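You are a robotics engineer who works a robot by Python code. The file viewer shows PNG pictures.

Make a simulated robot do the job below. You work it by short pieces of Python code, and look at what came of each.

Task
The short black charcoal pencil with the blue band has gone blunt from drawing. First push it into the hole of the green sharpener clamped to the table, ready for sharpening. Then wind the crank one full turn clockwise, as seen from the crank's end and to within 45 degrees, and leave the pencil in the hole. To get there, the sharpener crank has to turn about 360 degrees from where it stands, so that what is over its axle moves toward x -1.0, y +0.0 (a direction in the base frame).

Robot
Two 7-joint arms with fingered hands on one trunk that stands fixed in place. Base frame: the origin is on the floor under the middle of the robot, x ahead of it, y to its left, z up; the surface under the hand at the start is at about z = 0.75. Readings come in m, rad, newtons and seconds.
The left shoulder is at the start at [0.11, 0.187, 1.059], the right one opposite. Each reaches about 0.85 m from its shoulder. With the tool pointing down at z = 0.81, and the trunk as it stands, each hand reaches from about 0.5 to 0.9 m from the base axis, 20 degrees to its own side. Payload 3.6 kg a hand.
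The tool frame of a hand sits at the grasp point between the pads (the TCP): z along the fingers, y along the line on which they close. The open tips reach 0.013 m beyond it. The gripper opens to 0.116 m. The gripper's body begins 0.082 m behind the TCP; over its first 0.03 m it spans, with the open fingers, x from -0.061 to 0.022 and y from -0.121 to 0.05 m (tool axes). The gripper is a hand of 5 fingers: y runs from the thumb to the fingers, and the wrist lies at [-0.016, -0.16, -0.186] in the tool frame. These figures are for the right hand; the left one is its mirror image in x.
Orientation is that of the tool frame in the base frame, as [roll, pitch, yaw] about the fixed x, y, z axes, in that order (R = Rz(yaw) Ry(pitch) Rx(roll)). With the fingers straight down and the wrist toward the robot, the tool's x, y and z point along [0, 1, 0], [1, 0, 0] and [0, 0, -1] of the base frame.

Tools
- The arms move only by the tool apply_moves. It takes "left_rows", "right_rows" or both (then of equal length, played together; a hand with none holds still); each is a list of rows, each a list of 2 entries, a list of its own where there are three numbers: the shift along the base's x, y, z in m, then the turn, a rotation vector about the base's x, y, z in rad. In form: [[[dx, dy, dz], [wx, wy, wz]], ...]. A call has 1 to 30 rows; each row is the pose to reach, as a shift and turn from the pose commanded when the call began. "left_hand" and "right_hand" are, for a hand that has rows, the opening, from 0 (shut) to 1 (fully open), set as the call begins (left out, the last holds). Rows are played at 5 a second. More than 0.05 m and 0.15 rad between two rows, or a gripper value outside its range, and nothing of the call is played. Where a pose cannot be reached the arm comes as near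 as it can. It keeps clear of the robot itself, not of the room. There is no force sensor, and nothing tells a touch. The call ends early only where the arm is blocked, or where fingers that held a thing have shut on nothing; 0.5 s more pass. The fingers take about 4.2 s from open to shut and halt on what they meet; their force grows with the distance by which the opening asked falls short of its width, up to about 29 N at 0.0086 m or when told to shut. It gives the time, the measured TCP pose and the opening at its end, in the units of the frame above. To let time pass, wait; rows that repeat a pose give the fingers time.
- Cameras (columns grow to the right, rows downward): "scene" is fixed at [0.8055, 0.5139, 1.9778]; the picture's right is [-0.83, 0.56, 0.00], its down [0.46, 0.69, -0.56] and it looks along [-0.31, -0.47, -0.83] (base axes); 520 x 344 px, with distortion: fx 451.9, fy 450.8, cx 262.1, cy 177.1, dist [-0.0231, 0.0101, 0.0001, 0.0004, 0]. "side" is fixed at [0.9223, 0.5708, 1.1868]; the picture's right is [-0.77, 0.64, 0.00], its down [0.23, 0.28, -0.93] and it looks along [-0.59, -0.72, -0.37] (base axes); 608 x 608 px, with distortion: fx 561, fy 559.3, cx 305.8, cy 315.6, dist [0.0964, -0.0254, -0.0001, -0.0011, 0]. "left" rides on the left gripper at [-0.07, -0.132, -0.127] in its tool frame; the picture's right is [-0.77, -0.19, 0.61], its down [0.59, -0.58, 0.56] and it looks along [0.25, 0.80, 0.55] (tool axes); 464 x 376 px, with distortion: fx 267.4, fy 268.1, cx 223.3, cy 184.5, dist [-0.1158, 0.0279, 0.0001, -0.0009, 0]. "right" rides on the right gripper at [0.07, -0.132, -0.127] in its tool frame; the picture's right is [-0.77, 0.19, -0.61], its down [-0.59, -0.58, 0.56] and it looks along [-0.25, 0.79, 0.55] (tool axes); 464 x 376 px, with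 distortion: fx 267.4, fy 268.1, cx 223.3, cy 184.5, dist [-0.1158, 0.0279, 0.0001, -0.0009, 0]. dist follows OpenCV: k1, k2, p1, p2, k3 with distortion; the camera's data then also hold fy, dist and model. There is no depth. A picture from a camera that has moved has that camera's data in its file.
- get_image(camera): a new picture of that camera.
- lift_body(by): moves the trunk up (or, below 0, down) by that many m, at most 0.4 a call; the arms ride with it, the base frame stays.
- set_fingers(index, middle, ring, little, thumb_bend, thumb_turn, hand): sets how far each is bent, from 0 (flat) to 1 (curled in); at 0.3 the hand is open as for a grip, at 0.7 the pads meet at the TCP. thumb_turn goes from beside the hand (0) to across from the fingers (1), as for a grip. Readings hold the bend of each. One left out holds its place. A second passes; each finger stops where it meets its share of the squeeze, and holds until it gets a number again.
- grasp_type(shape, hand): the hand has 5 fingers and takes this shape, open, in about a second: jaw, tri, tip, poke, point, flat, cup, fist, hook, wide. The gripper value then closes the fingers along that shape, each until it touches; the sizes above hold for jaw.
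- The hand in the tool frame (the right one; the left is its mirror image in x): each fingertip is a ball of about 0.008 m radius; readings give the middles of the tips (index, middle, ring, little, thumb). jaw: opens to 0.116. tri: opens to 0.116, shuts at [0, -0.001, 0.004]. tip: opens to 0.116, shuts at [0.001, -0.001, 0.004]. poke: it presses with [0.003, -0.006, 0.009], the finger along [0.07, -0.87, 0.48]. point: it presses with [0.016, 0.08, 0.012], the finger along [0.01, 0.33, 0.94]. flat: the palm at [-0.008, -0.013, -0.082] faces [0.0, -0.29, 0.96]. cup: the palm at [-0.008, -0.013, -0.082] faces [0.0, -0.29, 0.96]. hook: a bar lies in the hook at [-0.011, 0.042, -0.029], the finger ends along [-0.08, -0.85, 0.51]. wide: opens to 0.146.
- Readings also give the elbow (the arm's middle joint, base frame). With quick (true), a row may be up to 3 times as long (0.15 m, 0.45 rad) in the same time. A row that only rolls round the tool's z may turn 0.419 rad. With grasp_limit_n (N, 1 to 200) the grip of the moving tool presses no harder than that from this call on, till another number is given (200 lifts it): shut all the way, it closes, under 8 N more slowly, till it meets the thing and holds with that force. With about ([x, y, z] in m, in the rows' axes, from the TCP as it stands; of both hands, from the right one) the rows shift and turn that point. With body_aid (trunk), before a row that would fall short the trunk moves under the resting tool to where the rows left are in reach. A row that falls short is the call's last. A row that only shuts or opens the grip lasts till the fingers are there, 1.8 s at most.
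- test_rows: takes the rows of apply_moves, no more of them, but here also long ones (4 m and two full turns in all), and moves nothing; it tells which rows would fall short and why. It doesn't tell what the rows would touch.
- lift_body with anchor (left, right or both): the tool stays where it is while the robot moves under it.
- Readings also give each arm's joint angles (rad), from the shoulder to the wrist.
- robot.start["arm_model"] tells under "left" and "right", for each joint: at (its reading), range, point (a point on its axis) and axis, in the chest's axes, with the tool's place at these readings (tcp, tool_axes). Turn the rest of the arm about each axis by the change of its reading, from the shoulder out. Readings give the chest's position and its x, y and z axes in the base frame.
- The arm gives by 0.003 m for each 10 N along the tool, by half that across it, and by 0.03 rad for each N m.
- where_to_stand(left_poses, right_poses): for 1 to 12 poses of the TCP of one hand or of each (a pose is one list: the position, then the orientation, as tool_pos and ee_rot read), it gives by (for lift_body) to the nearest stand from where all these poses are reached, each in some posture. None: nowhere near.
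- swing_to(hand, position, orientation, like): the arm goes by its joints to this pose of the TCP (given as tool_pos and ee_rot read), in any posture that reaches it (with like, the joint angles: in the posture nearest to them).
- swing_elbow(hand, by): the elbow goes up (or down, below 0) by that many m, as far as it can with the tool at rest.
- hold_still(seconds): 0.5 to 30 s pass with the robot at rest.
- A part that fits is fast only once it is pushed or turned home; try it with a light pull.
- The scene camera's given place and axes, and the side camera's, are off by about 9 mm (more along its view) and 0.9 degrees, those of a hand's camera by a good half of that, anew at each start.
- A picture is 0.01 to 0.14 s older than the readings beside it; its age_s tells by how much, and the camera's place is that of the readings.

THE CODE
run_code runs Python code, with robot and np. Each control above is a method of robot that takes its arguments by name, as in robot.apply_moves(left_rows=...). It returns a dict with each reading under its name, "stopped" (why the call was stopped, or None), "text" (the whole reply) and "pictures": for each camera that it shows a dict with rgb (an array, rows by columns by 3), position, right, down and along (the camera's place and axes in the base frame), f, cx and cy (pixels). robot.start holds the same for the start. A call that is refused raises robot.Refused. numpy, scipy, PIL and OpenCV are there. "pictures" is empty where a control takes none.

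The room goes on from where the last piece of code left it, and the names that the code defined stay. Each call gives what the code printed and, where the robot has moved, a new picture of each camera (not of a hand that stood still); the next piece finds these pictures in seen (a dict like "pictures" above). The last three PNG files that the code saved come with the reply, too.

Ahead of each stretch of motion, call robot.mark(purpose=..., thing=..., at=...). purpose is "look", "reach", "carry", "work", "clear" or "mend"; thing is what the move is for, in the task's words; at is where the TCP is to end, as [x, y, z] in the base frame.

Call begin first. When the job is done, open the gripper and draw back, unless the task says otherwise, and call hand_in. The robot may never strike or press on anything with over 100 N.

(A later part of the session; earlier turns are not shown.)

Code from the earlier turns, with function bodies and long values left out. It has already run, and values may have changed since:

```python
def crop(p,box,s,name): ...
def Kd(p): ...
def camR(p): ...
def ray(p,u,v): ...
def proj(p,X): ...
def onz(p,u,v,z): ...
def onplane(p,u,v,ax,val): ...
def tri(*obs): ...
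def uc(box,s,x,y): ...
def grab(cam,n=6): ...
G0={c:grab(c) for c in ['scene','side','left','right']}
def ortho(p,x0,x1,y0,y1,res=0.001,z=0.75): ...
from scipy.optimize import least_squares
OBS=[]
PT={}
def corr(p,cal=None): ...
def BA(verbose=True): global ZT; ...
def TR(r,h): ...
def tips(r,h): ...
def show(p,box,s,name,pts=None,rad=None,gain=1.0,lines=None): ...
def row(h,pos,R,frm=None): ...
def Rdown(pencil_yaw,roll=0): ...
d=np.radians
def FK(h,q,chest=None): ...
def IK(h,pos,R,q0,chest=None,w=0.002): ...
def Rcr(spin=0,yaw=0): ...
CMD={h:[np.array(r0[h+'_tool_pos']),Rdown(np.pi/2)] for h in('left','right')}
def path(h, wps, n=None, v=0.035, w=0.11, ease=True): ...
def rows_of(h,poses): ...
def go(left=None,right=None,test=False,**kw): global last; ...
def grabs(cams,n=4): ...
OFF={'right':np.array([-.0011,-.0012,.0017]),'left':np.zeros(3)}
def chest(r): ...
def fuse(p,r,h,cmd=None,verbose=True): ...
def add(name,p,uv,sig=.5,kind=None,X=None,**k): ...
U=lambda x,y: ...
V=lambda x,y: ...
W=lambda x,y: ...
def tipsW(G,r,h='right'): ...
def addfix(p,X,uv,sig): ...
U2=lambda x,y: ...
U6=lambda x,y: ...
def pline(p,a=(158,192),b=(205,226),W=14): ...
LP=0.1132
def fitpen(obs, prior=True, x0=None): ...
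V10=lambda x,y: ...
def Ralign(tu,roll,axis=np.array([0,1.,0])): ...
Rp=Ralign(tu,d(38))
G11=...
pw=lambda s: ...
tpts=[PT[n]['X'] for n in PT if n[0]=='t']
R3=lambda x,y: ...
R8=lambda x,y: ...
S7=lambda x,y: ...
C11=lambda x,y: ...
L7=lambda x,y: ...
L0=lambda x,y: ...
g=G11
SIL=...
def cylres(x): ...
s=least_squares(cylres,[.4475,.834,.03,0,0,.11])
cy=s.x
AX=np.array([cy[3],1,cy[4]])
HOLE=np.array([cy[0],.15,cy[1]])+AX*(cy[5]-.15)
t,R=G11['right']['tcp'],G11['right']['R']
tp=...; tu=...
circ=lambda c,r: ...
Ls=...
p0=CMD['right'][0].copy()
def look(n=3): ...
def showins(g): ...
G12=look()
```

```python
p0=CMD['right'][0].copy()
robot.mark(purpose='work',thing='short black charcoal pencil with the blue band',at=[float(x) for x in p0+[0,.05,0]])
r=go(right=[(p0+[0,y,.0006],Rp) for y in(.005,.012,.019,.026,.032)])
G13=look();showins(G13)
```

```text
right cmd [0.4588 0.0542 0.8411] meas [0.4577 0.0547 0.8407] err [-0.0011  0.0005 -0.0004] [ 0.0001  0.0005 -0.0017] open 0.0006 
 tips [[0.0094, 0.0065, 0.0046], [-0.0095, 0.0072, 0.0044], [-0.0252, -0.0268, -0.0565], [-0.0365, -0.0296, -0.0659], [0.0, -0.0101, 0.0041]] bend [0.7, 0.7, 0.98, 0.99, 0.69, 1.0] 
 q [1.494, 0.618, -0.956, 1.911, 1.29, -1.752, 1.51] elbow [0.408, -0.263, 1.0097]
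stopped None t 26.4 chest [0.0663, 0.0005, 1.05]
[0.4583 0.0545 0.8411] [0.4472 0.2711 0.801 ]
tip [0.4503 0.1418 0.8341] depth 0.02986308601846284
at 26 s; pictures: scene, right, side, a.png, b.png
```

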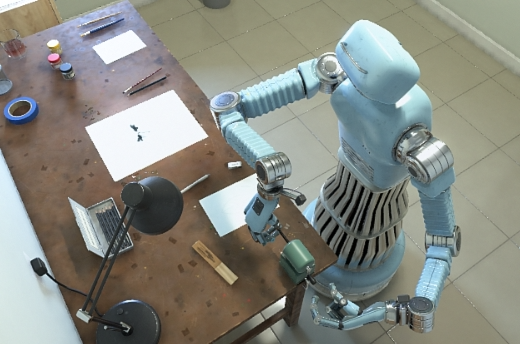

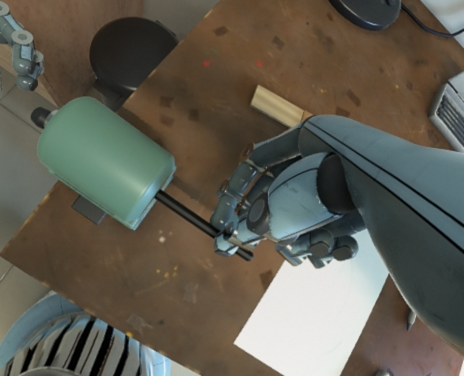

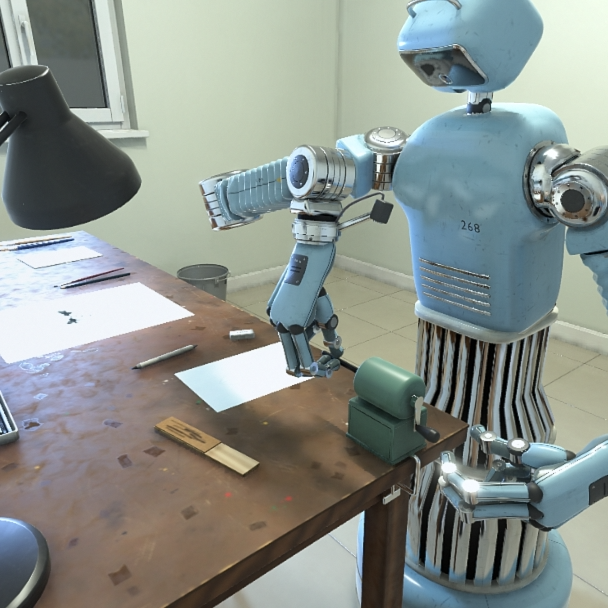

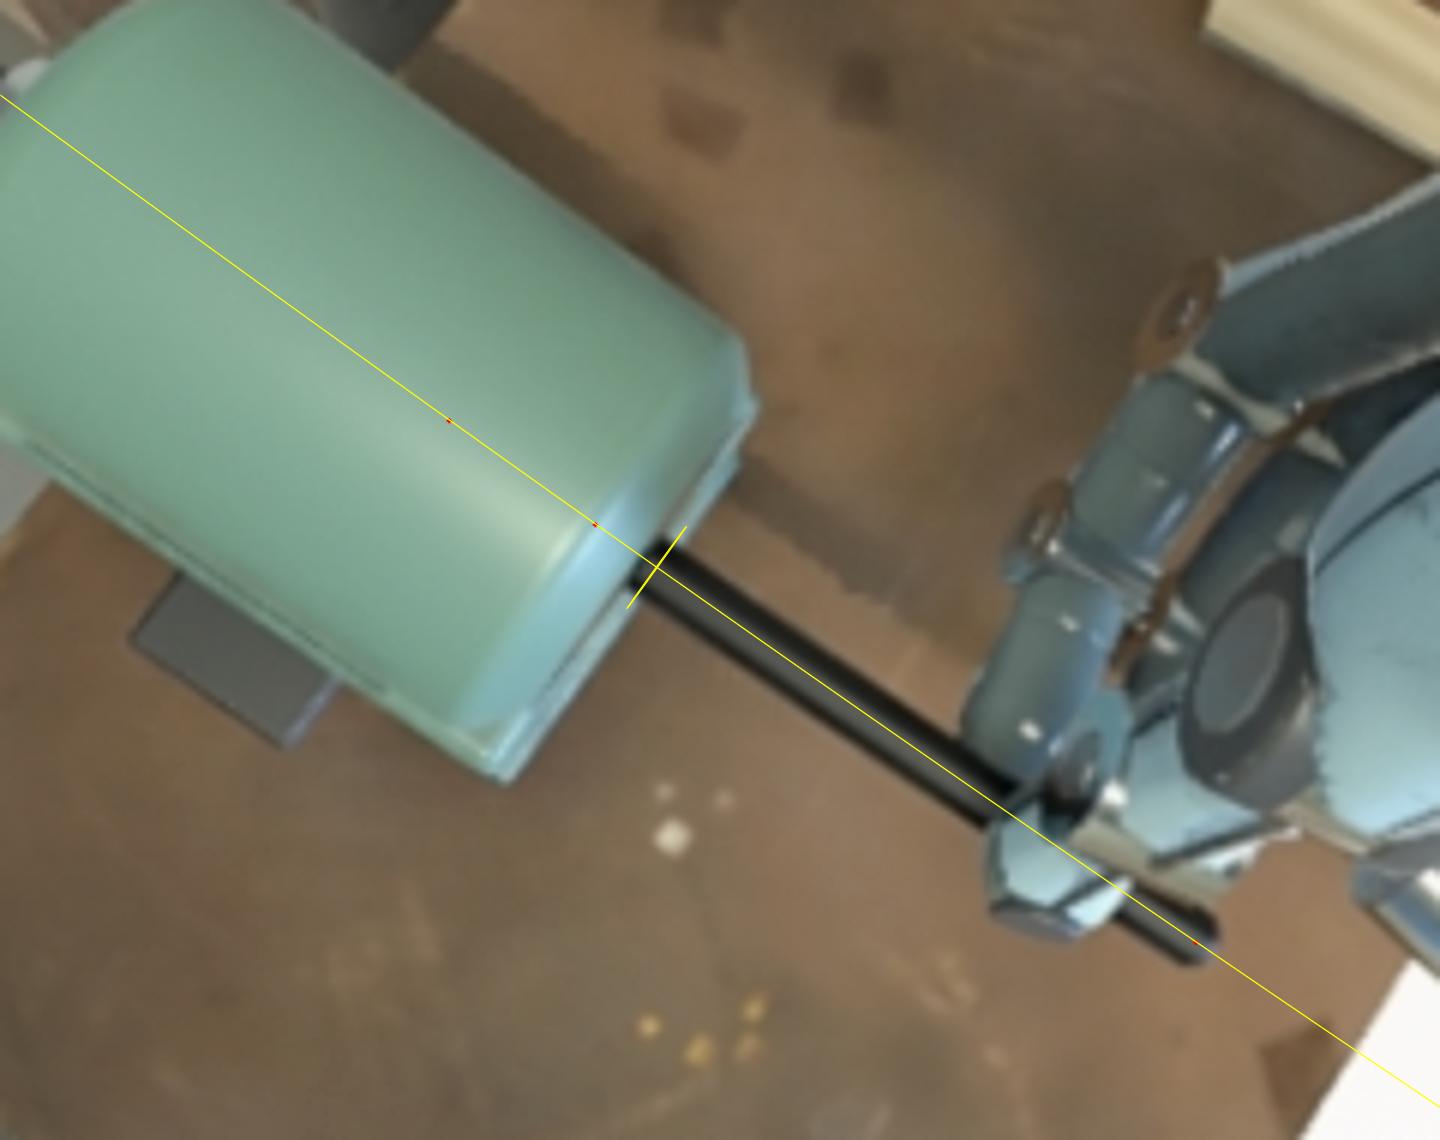

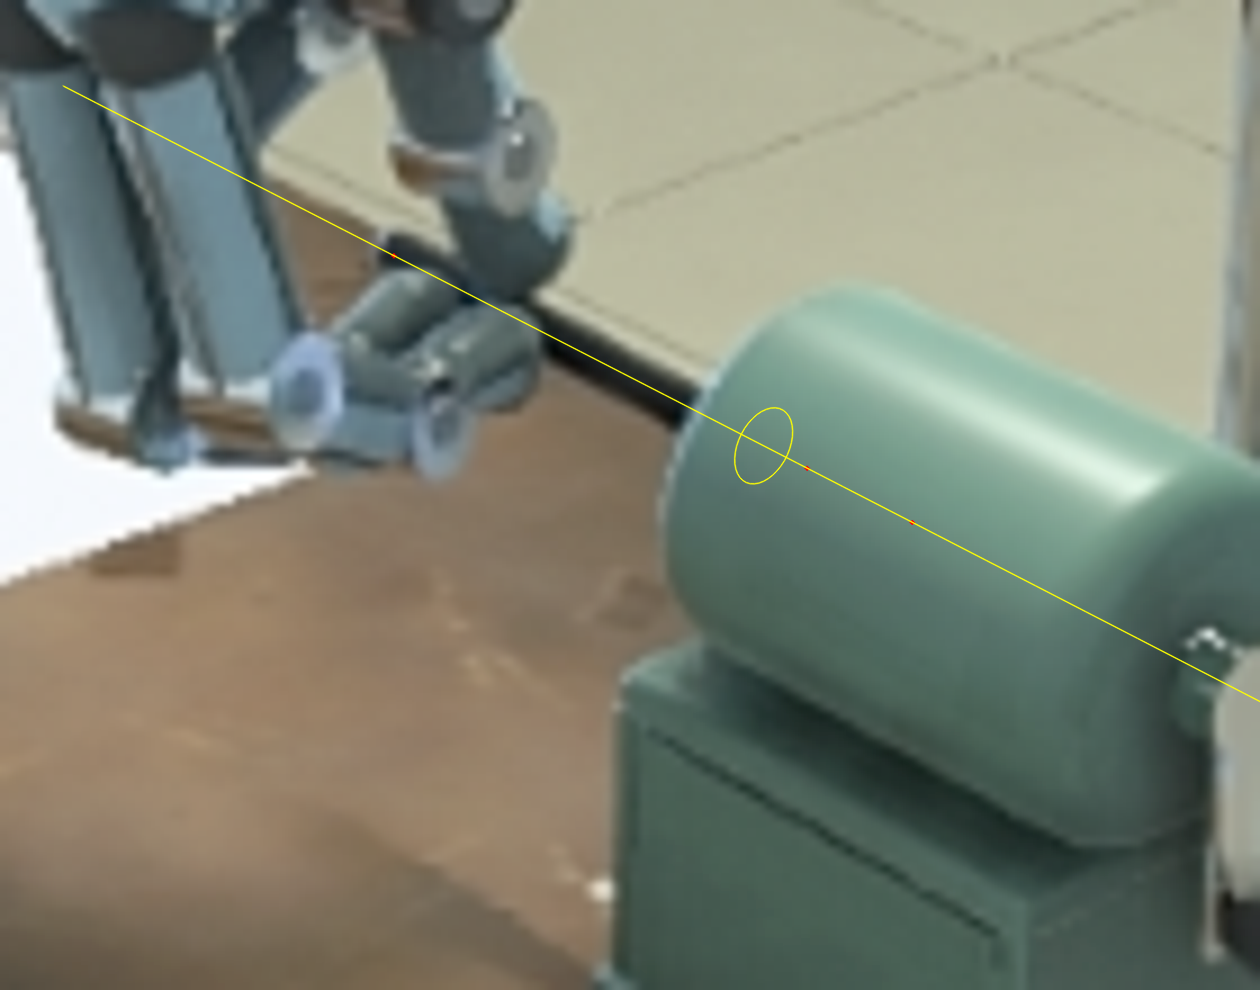

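```python
p0=CMD['right'][0].copy()
r=go(right=[(p0+[0,y,0],Rp) for y in(.004,.008,.011)])
G14=look();showins(G14)
```

```text
right cmd [0.4588 0.0652 0.8411] meas [0.4586 0.0675 0.8417] err [-0.0002  0.0023  0.0006] [ 0.0021  0.0005 -0.0027] open 0.0006 
 tips [[0.0094, 0.0065, 0.0046], [-0.0095, 0.0072, 0.0044], [-0.0252, -0.0268, -0.0565], [-0.0365, -0.0296, -0.0659], [0.0, -0.0101, 0.0041]] bend [0.7, 0.7, 0.98, 0.99, 0.69, 1.0] 
 q [1.51, 0.583, -0.965, 1.883, 1.283, -1.754, 1.518] elbow [0.4119, -0.2521, 1.0091]
stopped None t 27.6 chest [0.0664, 0.0005, 1.05]
[0.4585 0.0661 0.8412] [0.4473 0.2711 0.801 ]
tip [0.4505 0.1534 0.8342] depth 0.0414795154890029
at 28 s; pictures: scene, right, side, a.png, b.png
```

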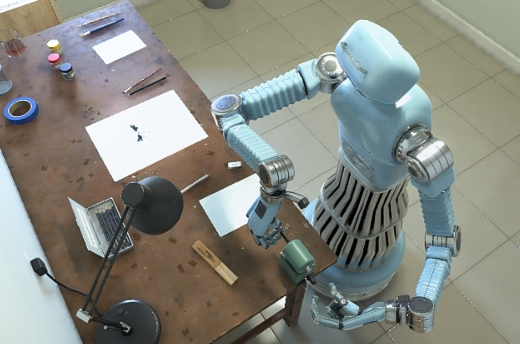

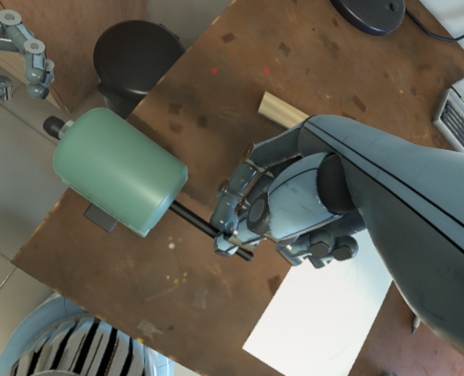

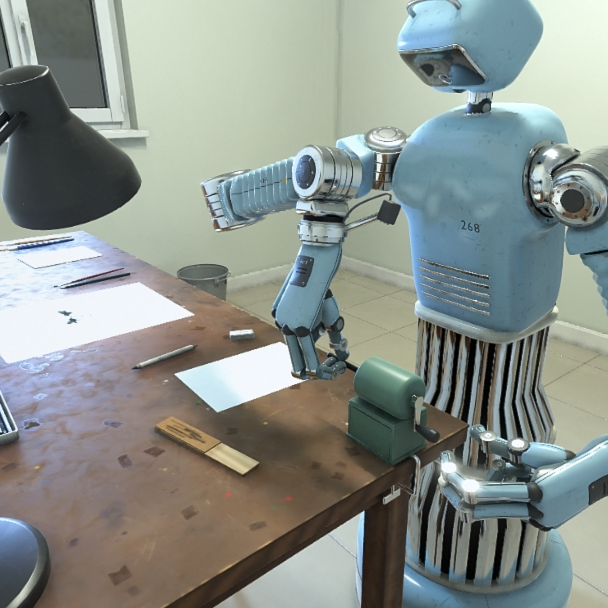

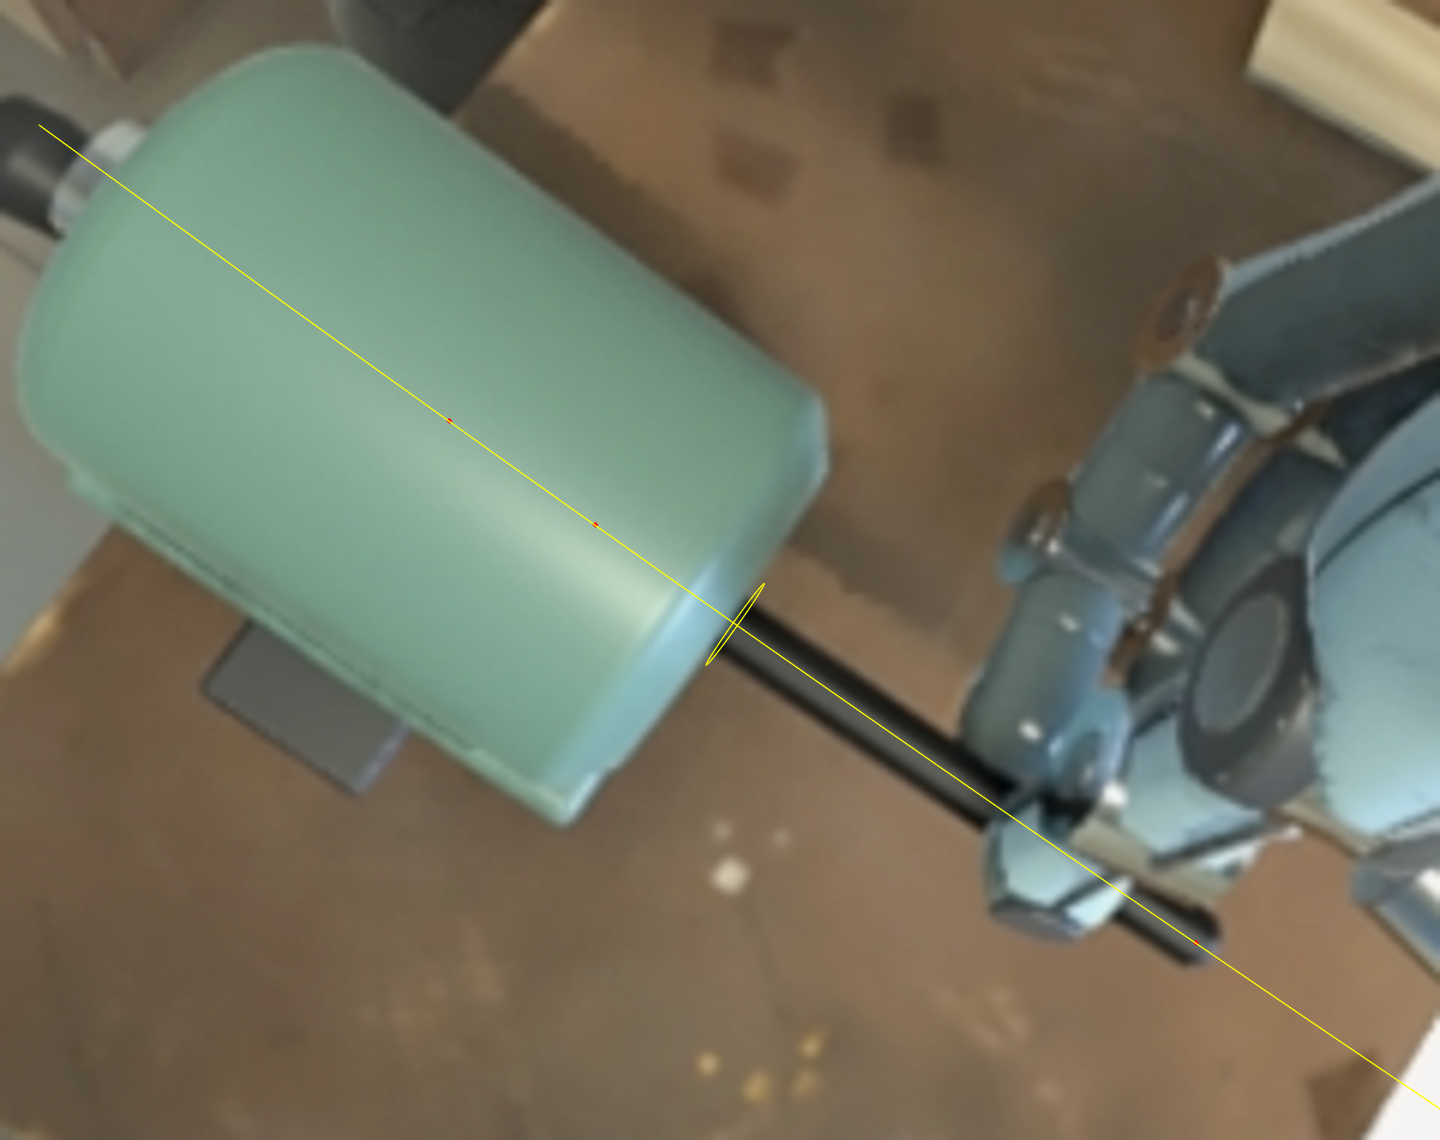

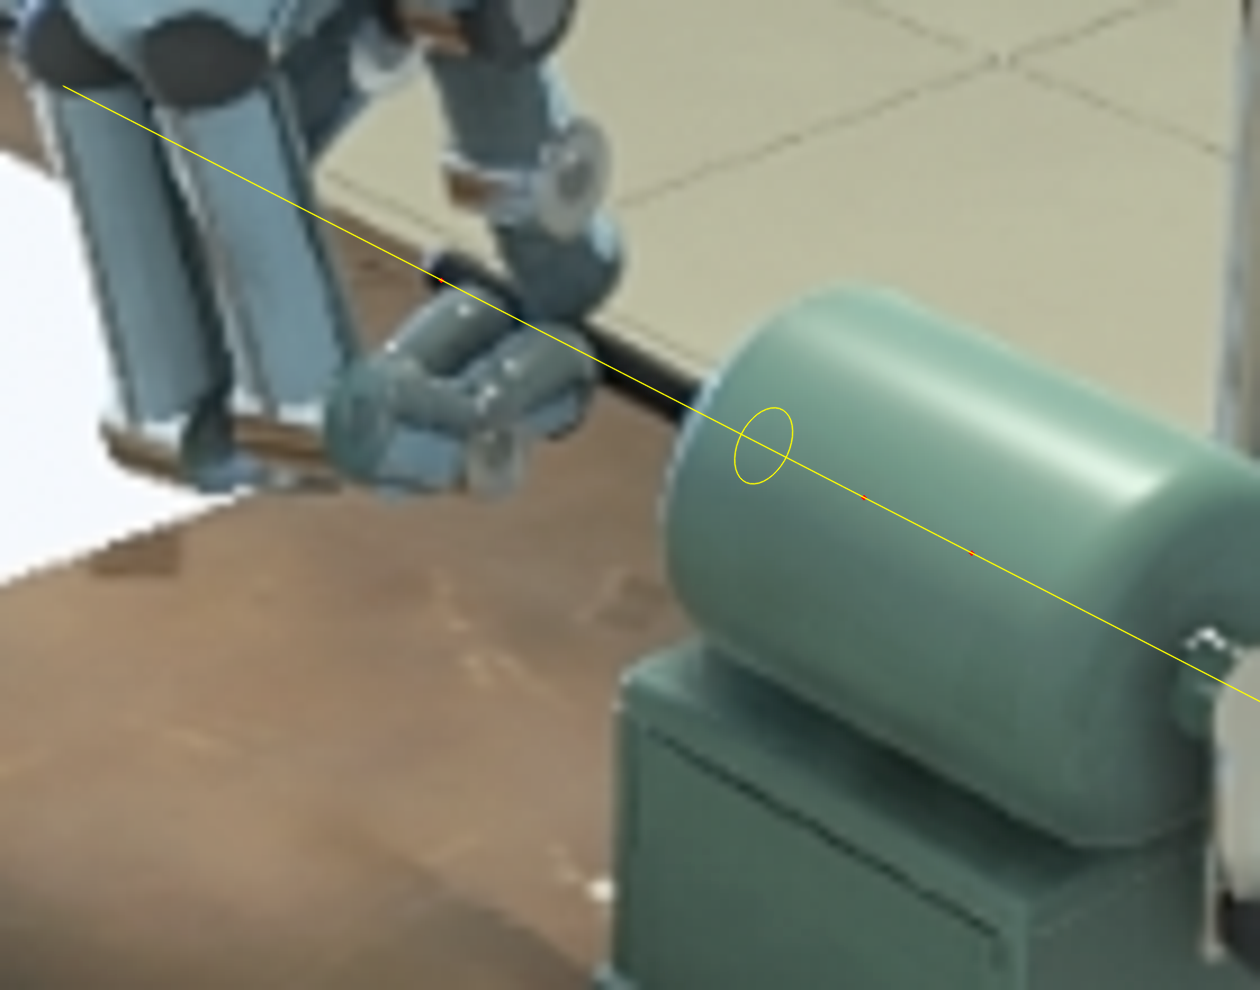

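```python
p0=CMD['right'][0].copy()
robot.mark(purpose='work',thing='short black charcoal pencil with the blue band',at=[float(x) for x in p0+[0,.01,0]])
r=go(right=[(p0+[0,y,-.0002],Rp) for y in(.004,.007,.010)])
G15=look();showins(G15)
```

```text
right cmd [0.4588 0.0752 0.8409] meas [0.4593 0.0744 0.8404] err [ 0.0005 -0.0008 -0.0005] [ 0.0021  0.0005 -0.0017] open 0.0 
 tips [[0.0088, 0.0059, 0.0049], [-0.0096, 0.0052, 0.0046], [-0.0261, -0.026, -0.0586], [-0.0368, -0.0286, -0.0653], [-0.0002, -0.008, 0.0028]] bend [0.7, 0.71, 0.99, 1.0, 0.69, 1.0] 
 q [1.518, 0.559, -0.97, 1.862, 1.278, -1.754, 1.524] elbow [0.4157, -0.241, 1.0092]
stopped None t 29.3 chest [0.0664, 0.0005, 1.05]
[0.4588 0.0742 0.8408] [0.4472 0.2711 0.8009]
tip [0.4508 0.1615 0.8339] depth 0.0495567526662551
at 29 s; pictures: scene, right, side, a.png, b.png
```

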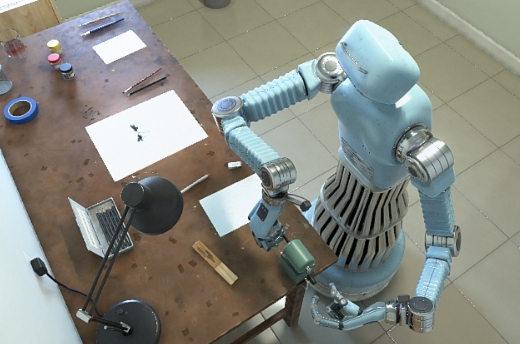

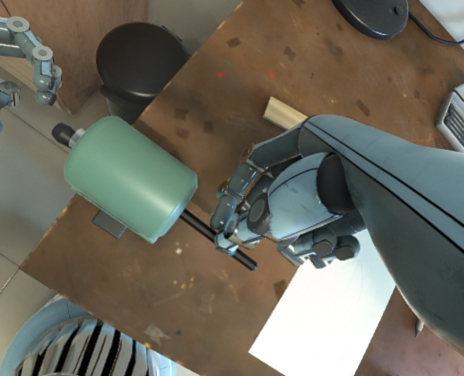

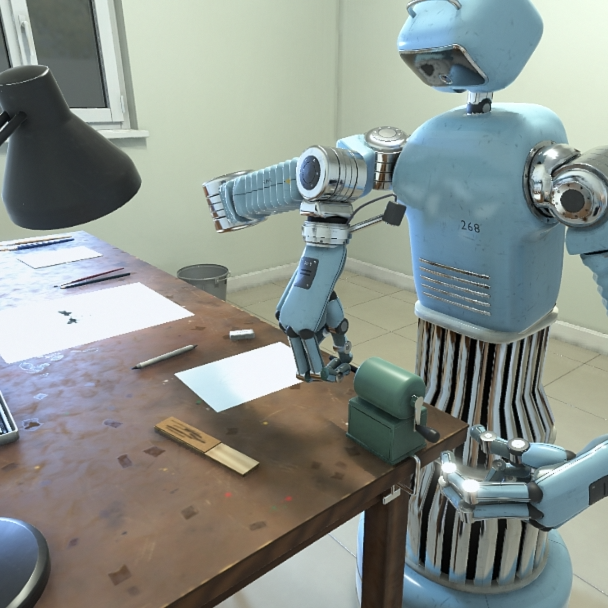

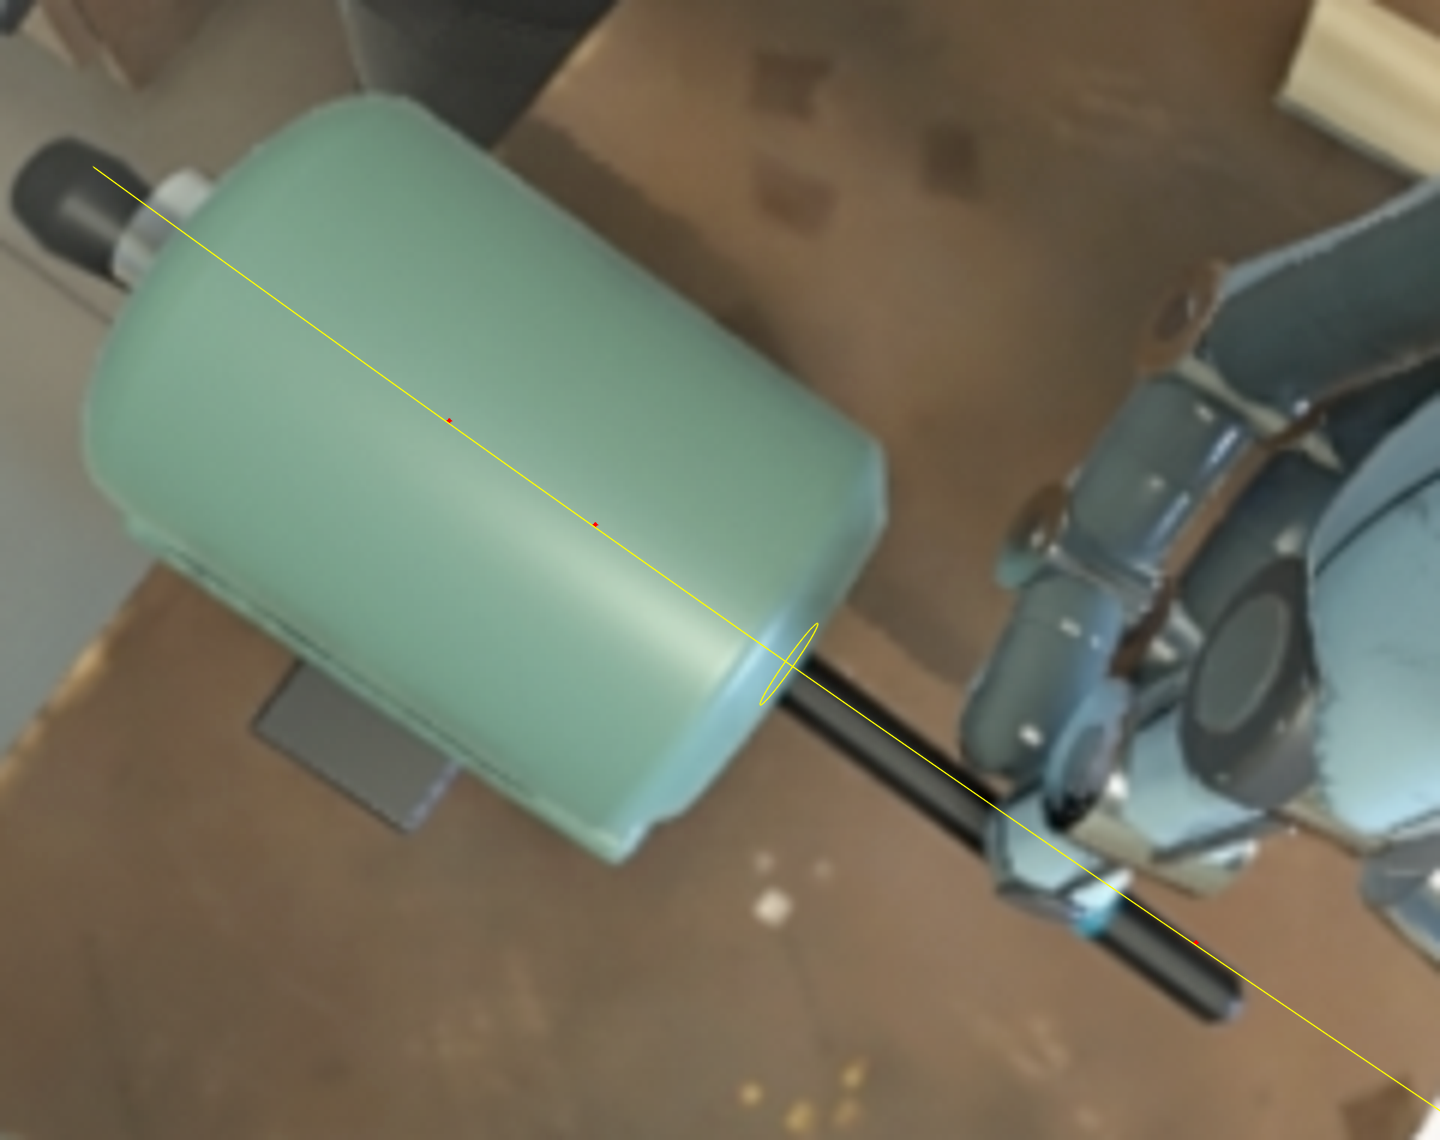

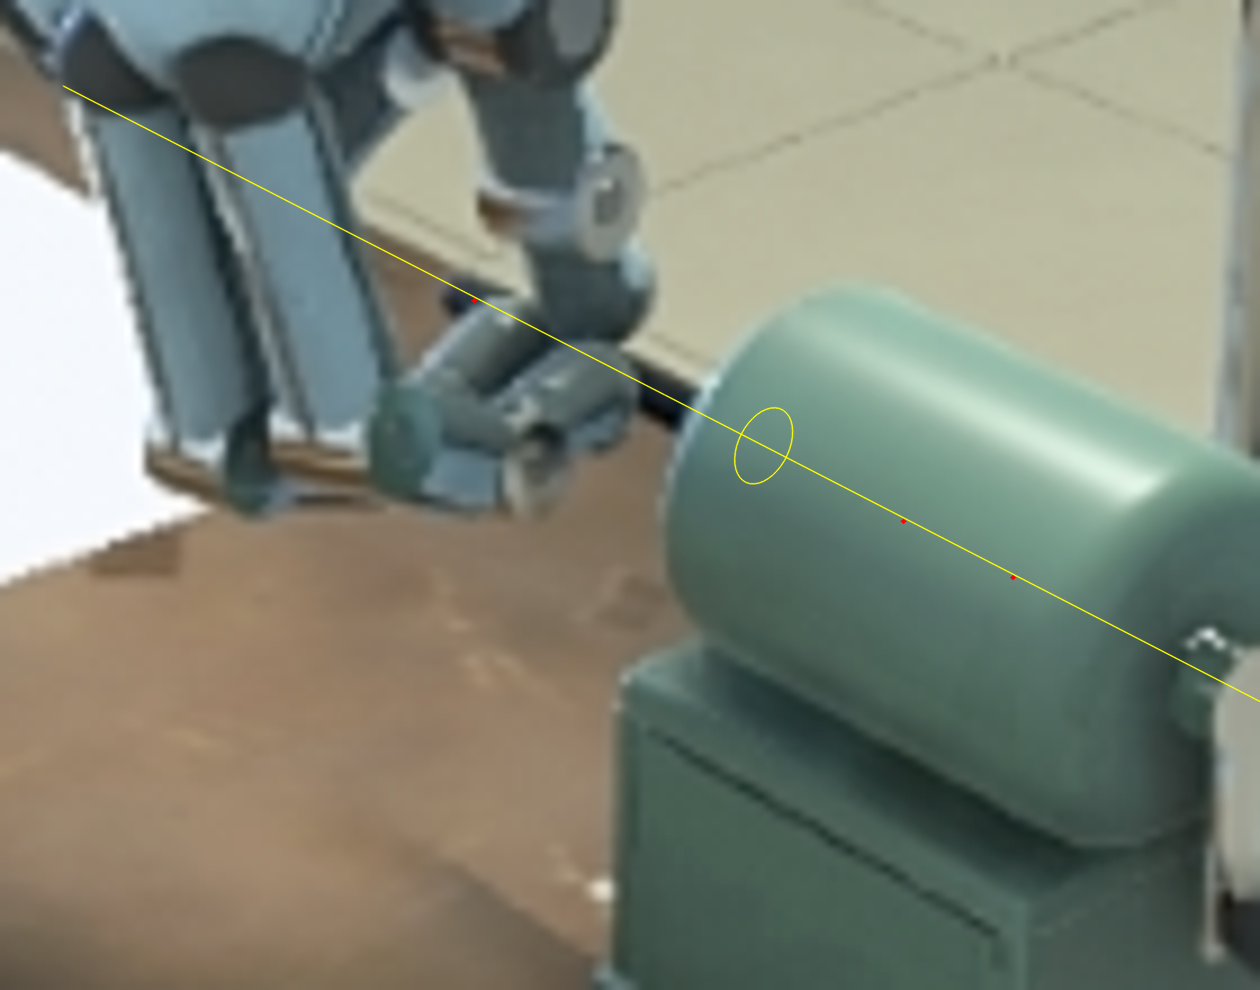

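```python
Rq=Rdown(d(90),d(38))
ptool=np.array([0,-.001,.003])
tg=np.array([HOLE[0],0.066,HOLE[2]-.0007])-Rq@ptool-OFF['right'];print(tg)
robot.mark(purpose='mend',thing='short black charcoal pencil with the blue band',at=[float(x) for x in tg])
p0=CMD['right'][0].copy()
r=go(right=[(p0,Rp)]*2+path('right',[(tg,Rq)],n=3),right_hand=0.2)
G16=look()
def showins2(g,name=('a.png','b.png')):
    T=list(tipsW(g,g['r'])[[0,1,4]])
    show(g['right'],(110,140,300,300),7,name[0],T,gain=1.2,lines=[Ls[0],Ls[4]])
    show(g['side'],(290,325,400,415),11,name[1],T,gain=1.2,lines=[Ls[0],Ls[4]])
showins2(G16)
```

```text
[0.4532 0.066  0.8349]
right cmd [0.4532 0.066  0.8349] meas [0.4526 0.0653 0.8349] err [-0.0006 -0.0007  0.    ] [-0.001  -0.0016 -0.0018] open 0.0166 
 tips [[0.0097, 0.0194, 0.0046], [-0.0096, 0.0187, 0.0032], [-0.0248, -0.0262, -0.0507], [-0.0371, -0.0285, -0.0591], [-0.0006, -0.0166, 0.005]] bend [0.62, 0.62, 0.95, 0.96, 0.66, 1.0] 
 q [1.599, 0.565, -1.072, 1.857, 1.326, -1.759, 1.564] elbow [0.417, -0.2342, 1.029]
stopped None t 31.4 chest [0.0666, 0.0006, 1.0494]
[0.4528 0.0654 0.8353] [0.4472 0.271  0.8009]
at 32 s; pictures: scene, right, side, a.png, b.png
```

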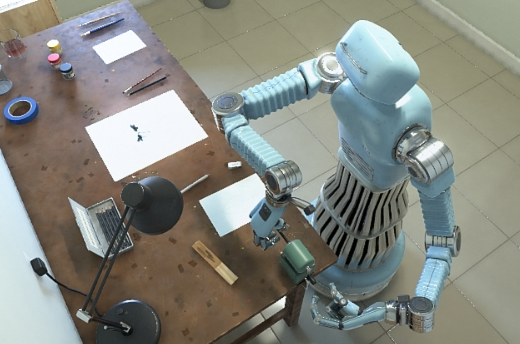

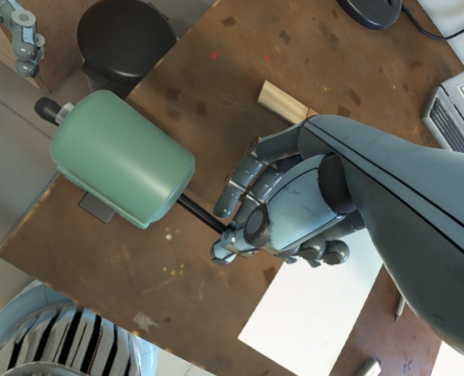

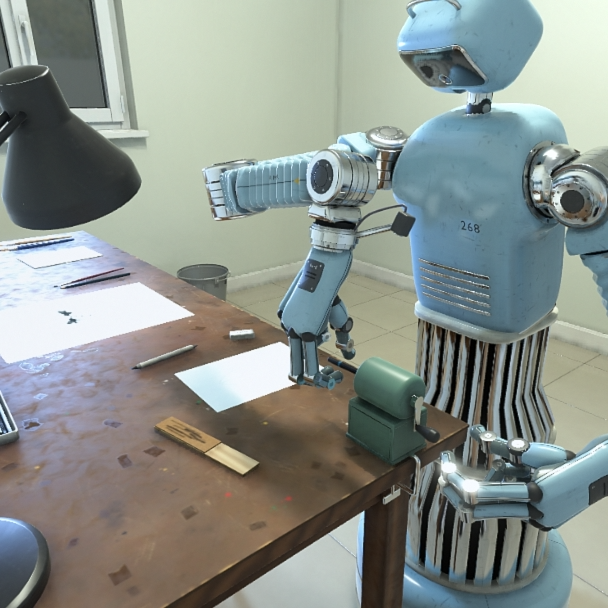

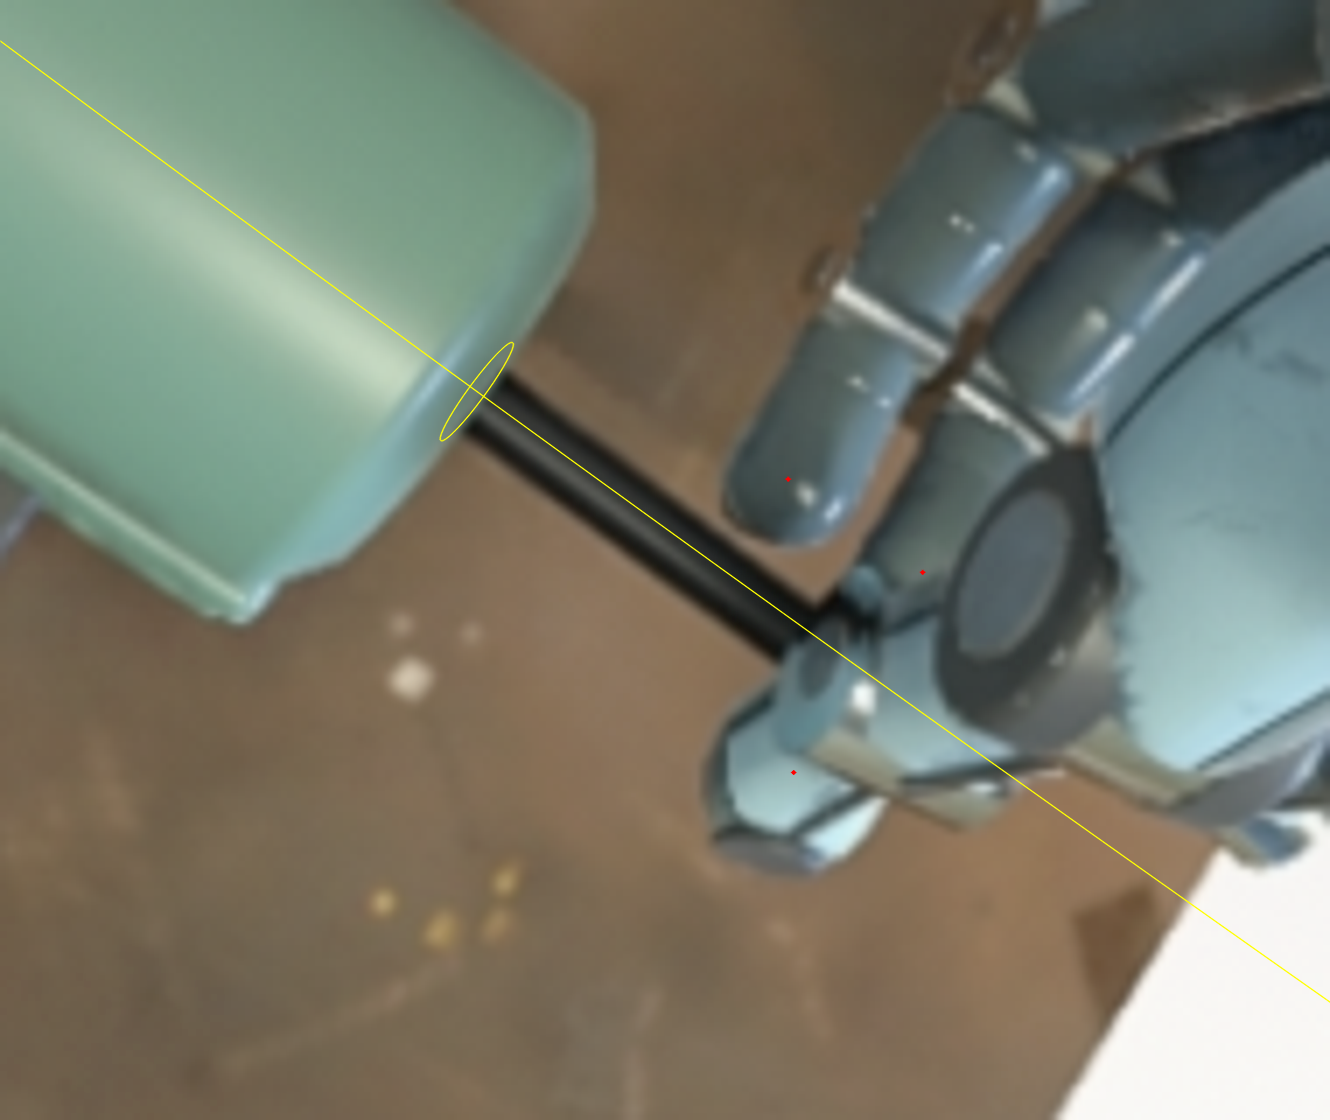

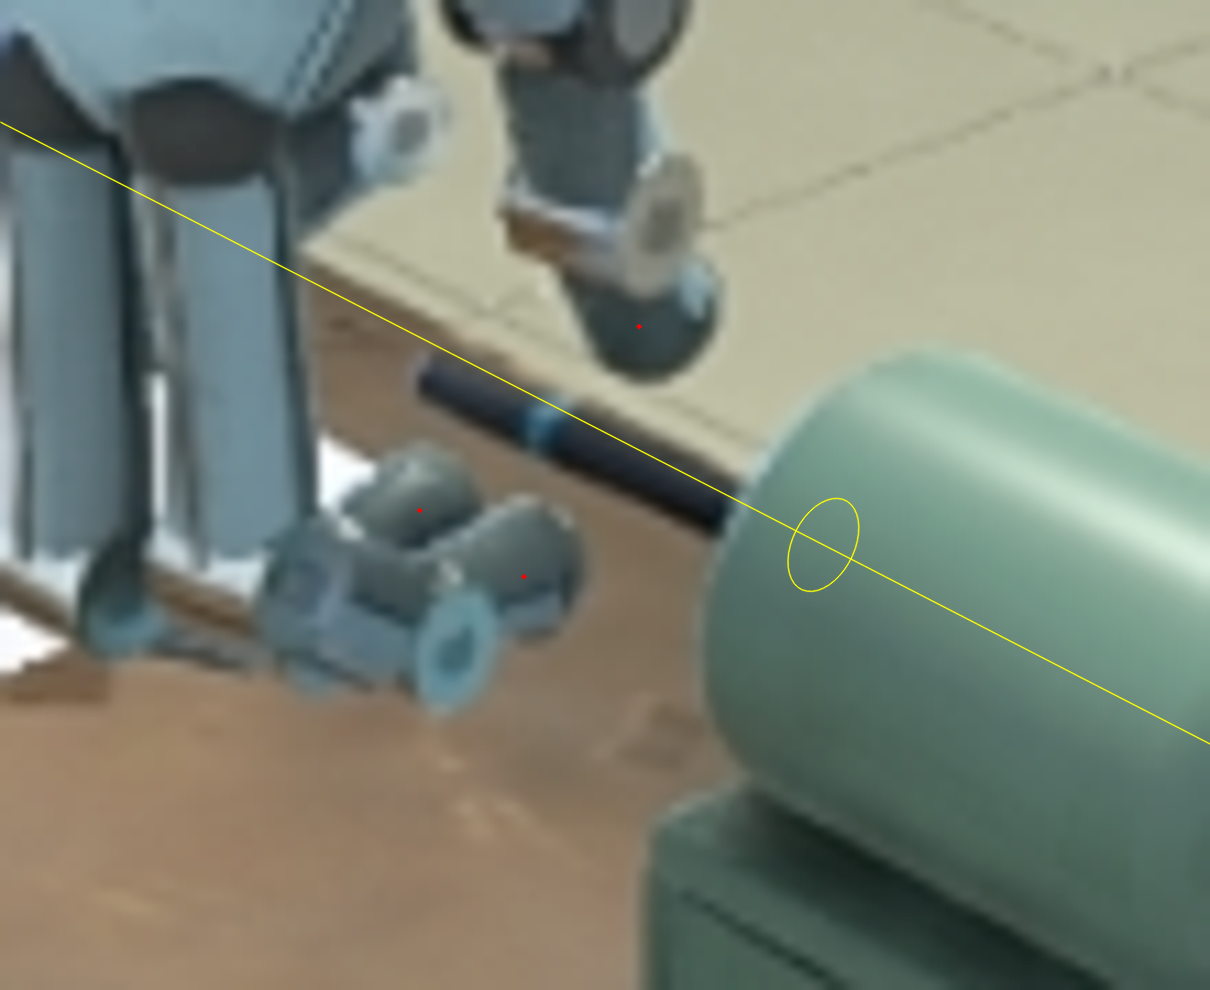

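```python
S11=lambda x,y:uc((290,325),11,x,y)
sd=corr(G16['side']);print('band',onplane(sd,*S11(547,427),0,HOLE[0]),'end',onplane(sd,*S11(432,374),0,HOLE[0]))
p0=CMD['right'][0].copy()
robot.mark(purpose='work',thing='short black charcoal pencil with the blue band',at=[float(x) for x in p0+[0,.004,.002]])
r=go(right=[(p0,Rq)],right_hand=0.0,grasp_limit_n=8)
G17=look(2)
r=go(right=[(p0+[0,.001,.002],Rq),(p0+[0,.0025,.002],Rq),(p0+[0,.004,.002],Rq)])
G18=look();showins2(G18)
show(G17['side'],(290,325,400,415),11,'c.png',gain=1.2,lines=[Ls[0],Ls[4]]);
```

```text
band [0.4503 0.0629 0.8309] end [0.4503 0.041  0.83  ]
right cmd [0.4532 0.066  0.8349] meas [0.4528 0.0655 0.8346] err [-0.0004 -0.0005 -0.0003] [-0.001  -0.0016 -0.0018] open 0.0036 
 tips [[0.0097, 0.0107, 0.0043], [-0.0092, 0.0113, 0.0026], [-0.0262, -0.0274, -0.0575], [-0.0368, -0.0289, -0.0657], [0.0001, -0.009, 0.0025]] bend [0.68, 0.68, 0.98, 0.99, 0.69, 1.0] 
 q [1.597, 0.564, -1.072, 1.855, 1.325, -1.759, 1.562] elbow [0.4184, -0.2348, 1.0324]
stopped None t 33.2 chest [0.0666, 0.0005, 1.0494]
[0.4529 0.0655 0.8351] [0.4473 0.271  0.801 ]
right cmd [0.4532 0.07   0.8369] meas [0.4533 0.0685 0.836 ] err [ 0.0001 -0.0015 -0.0009] [-0.004   0.0004 -0.0028] open 0.0034 
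 tips [[0.0095, 0.0099, 0.004], [-0.0092, 0.0113, 0.0026], [-0.0258, -0.0258, -0.0638], [-0.0373, -0.027, -0.0718], [-0.0002, -0.0074, 0.0031]] bend [0.68, 0.68, 1.0, 1.0, 0.69, 1.0] 
 q [1.649, 0.579, -1.129, 1.848, 1.365, -1.707, 1.578] elbow [0.4182, -0.2319, 1.0493]
stopped None t 34.1 chest [0.0665, 0.0002, 1.0497]
[0.4529 0.0682 0.837 ] [0.4473 0.2704 0.8011]
at 34 s; pictures: scene, right, side, a.png, b.png, c.png
```

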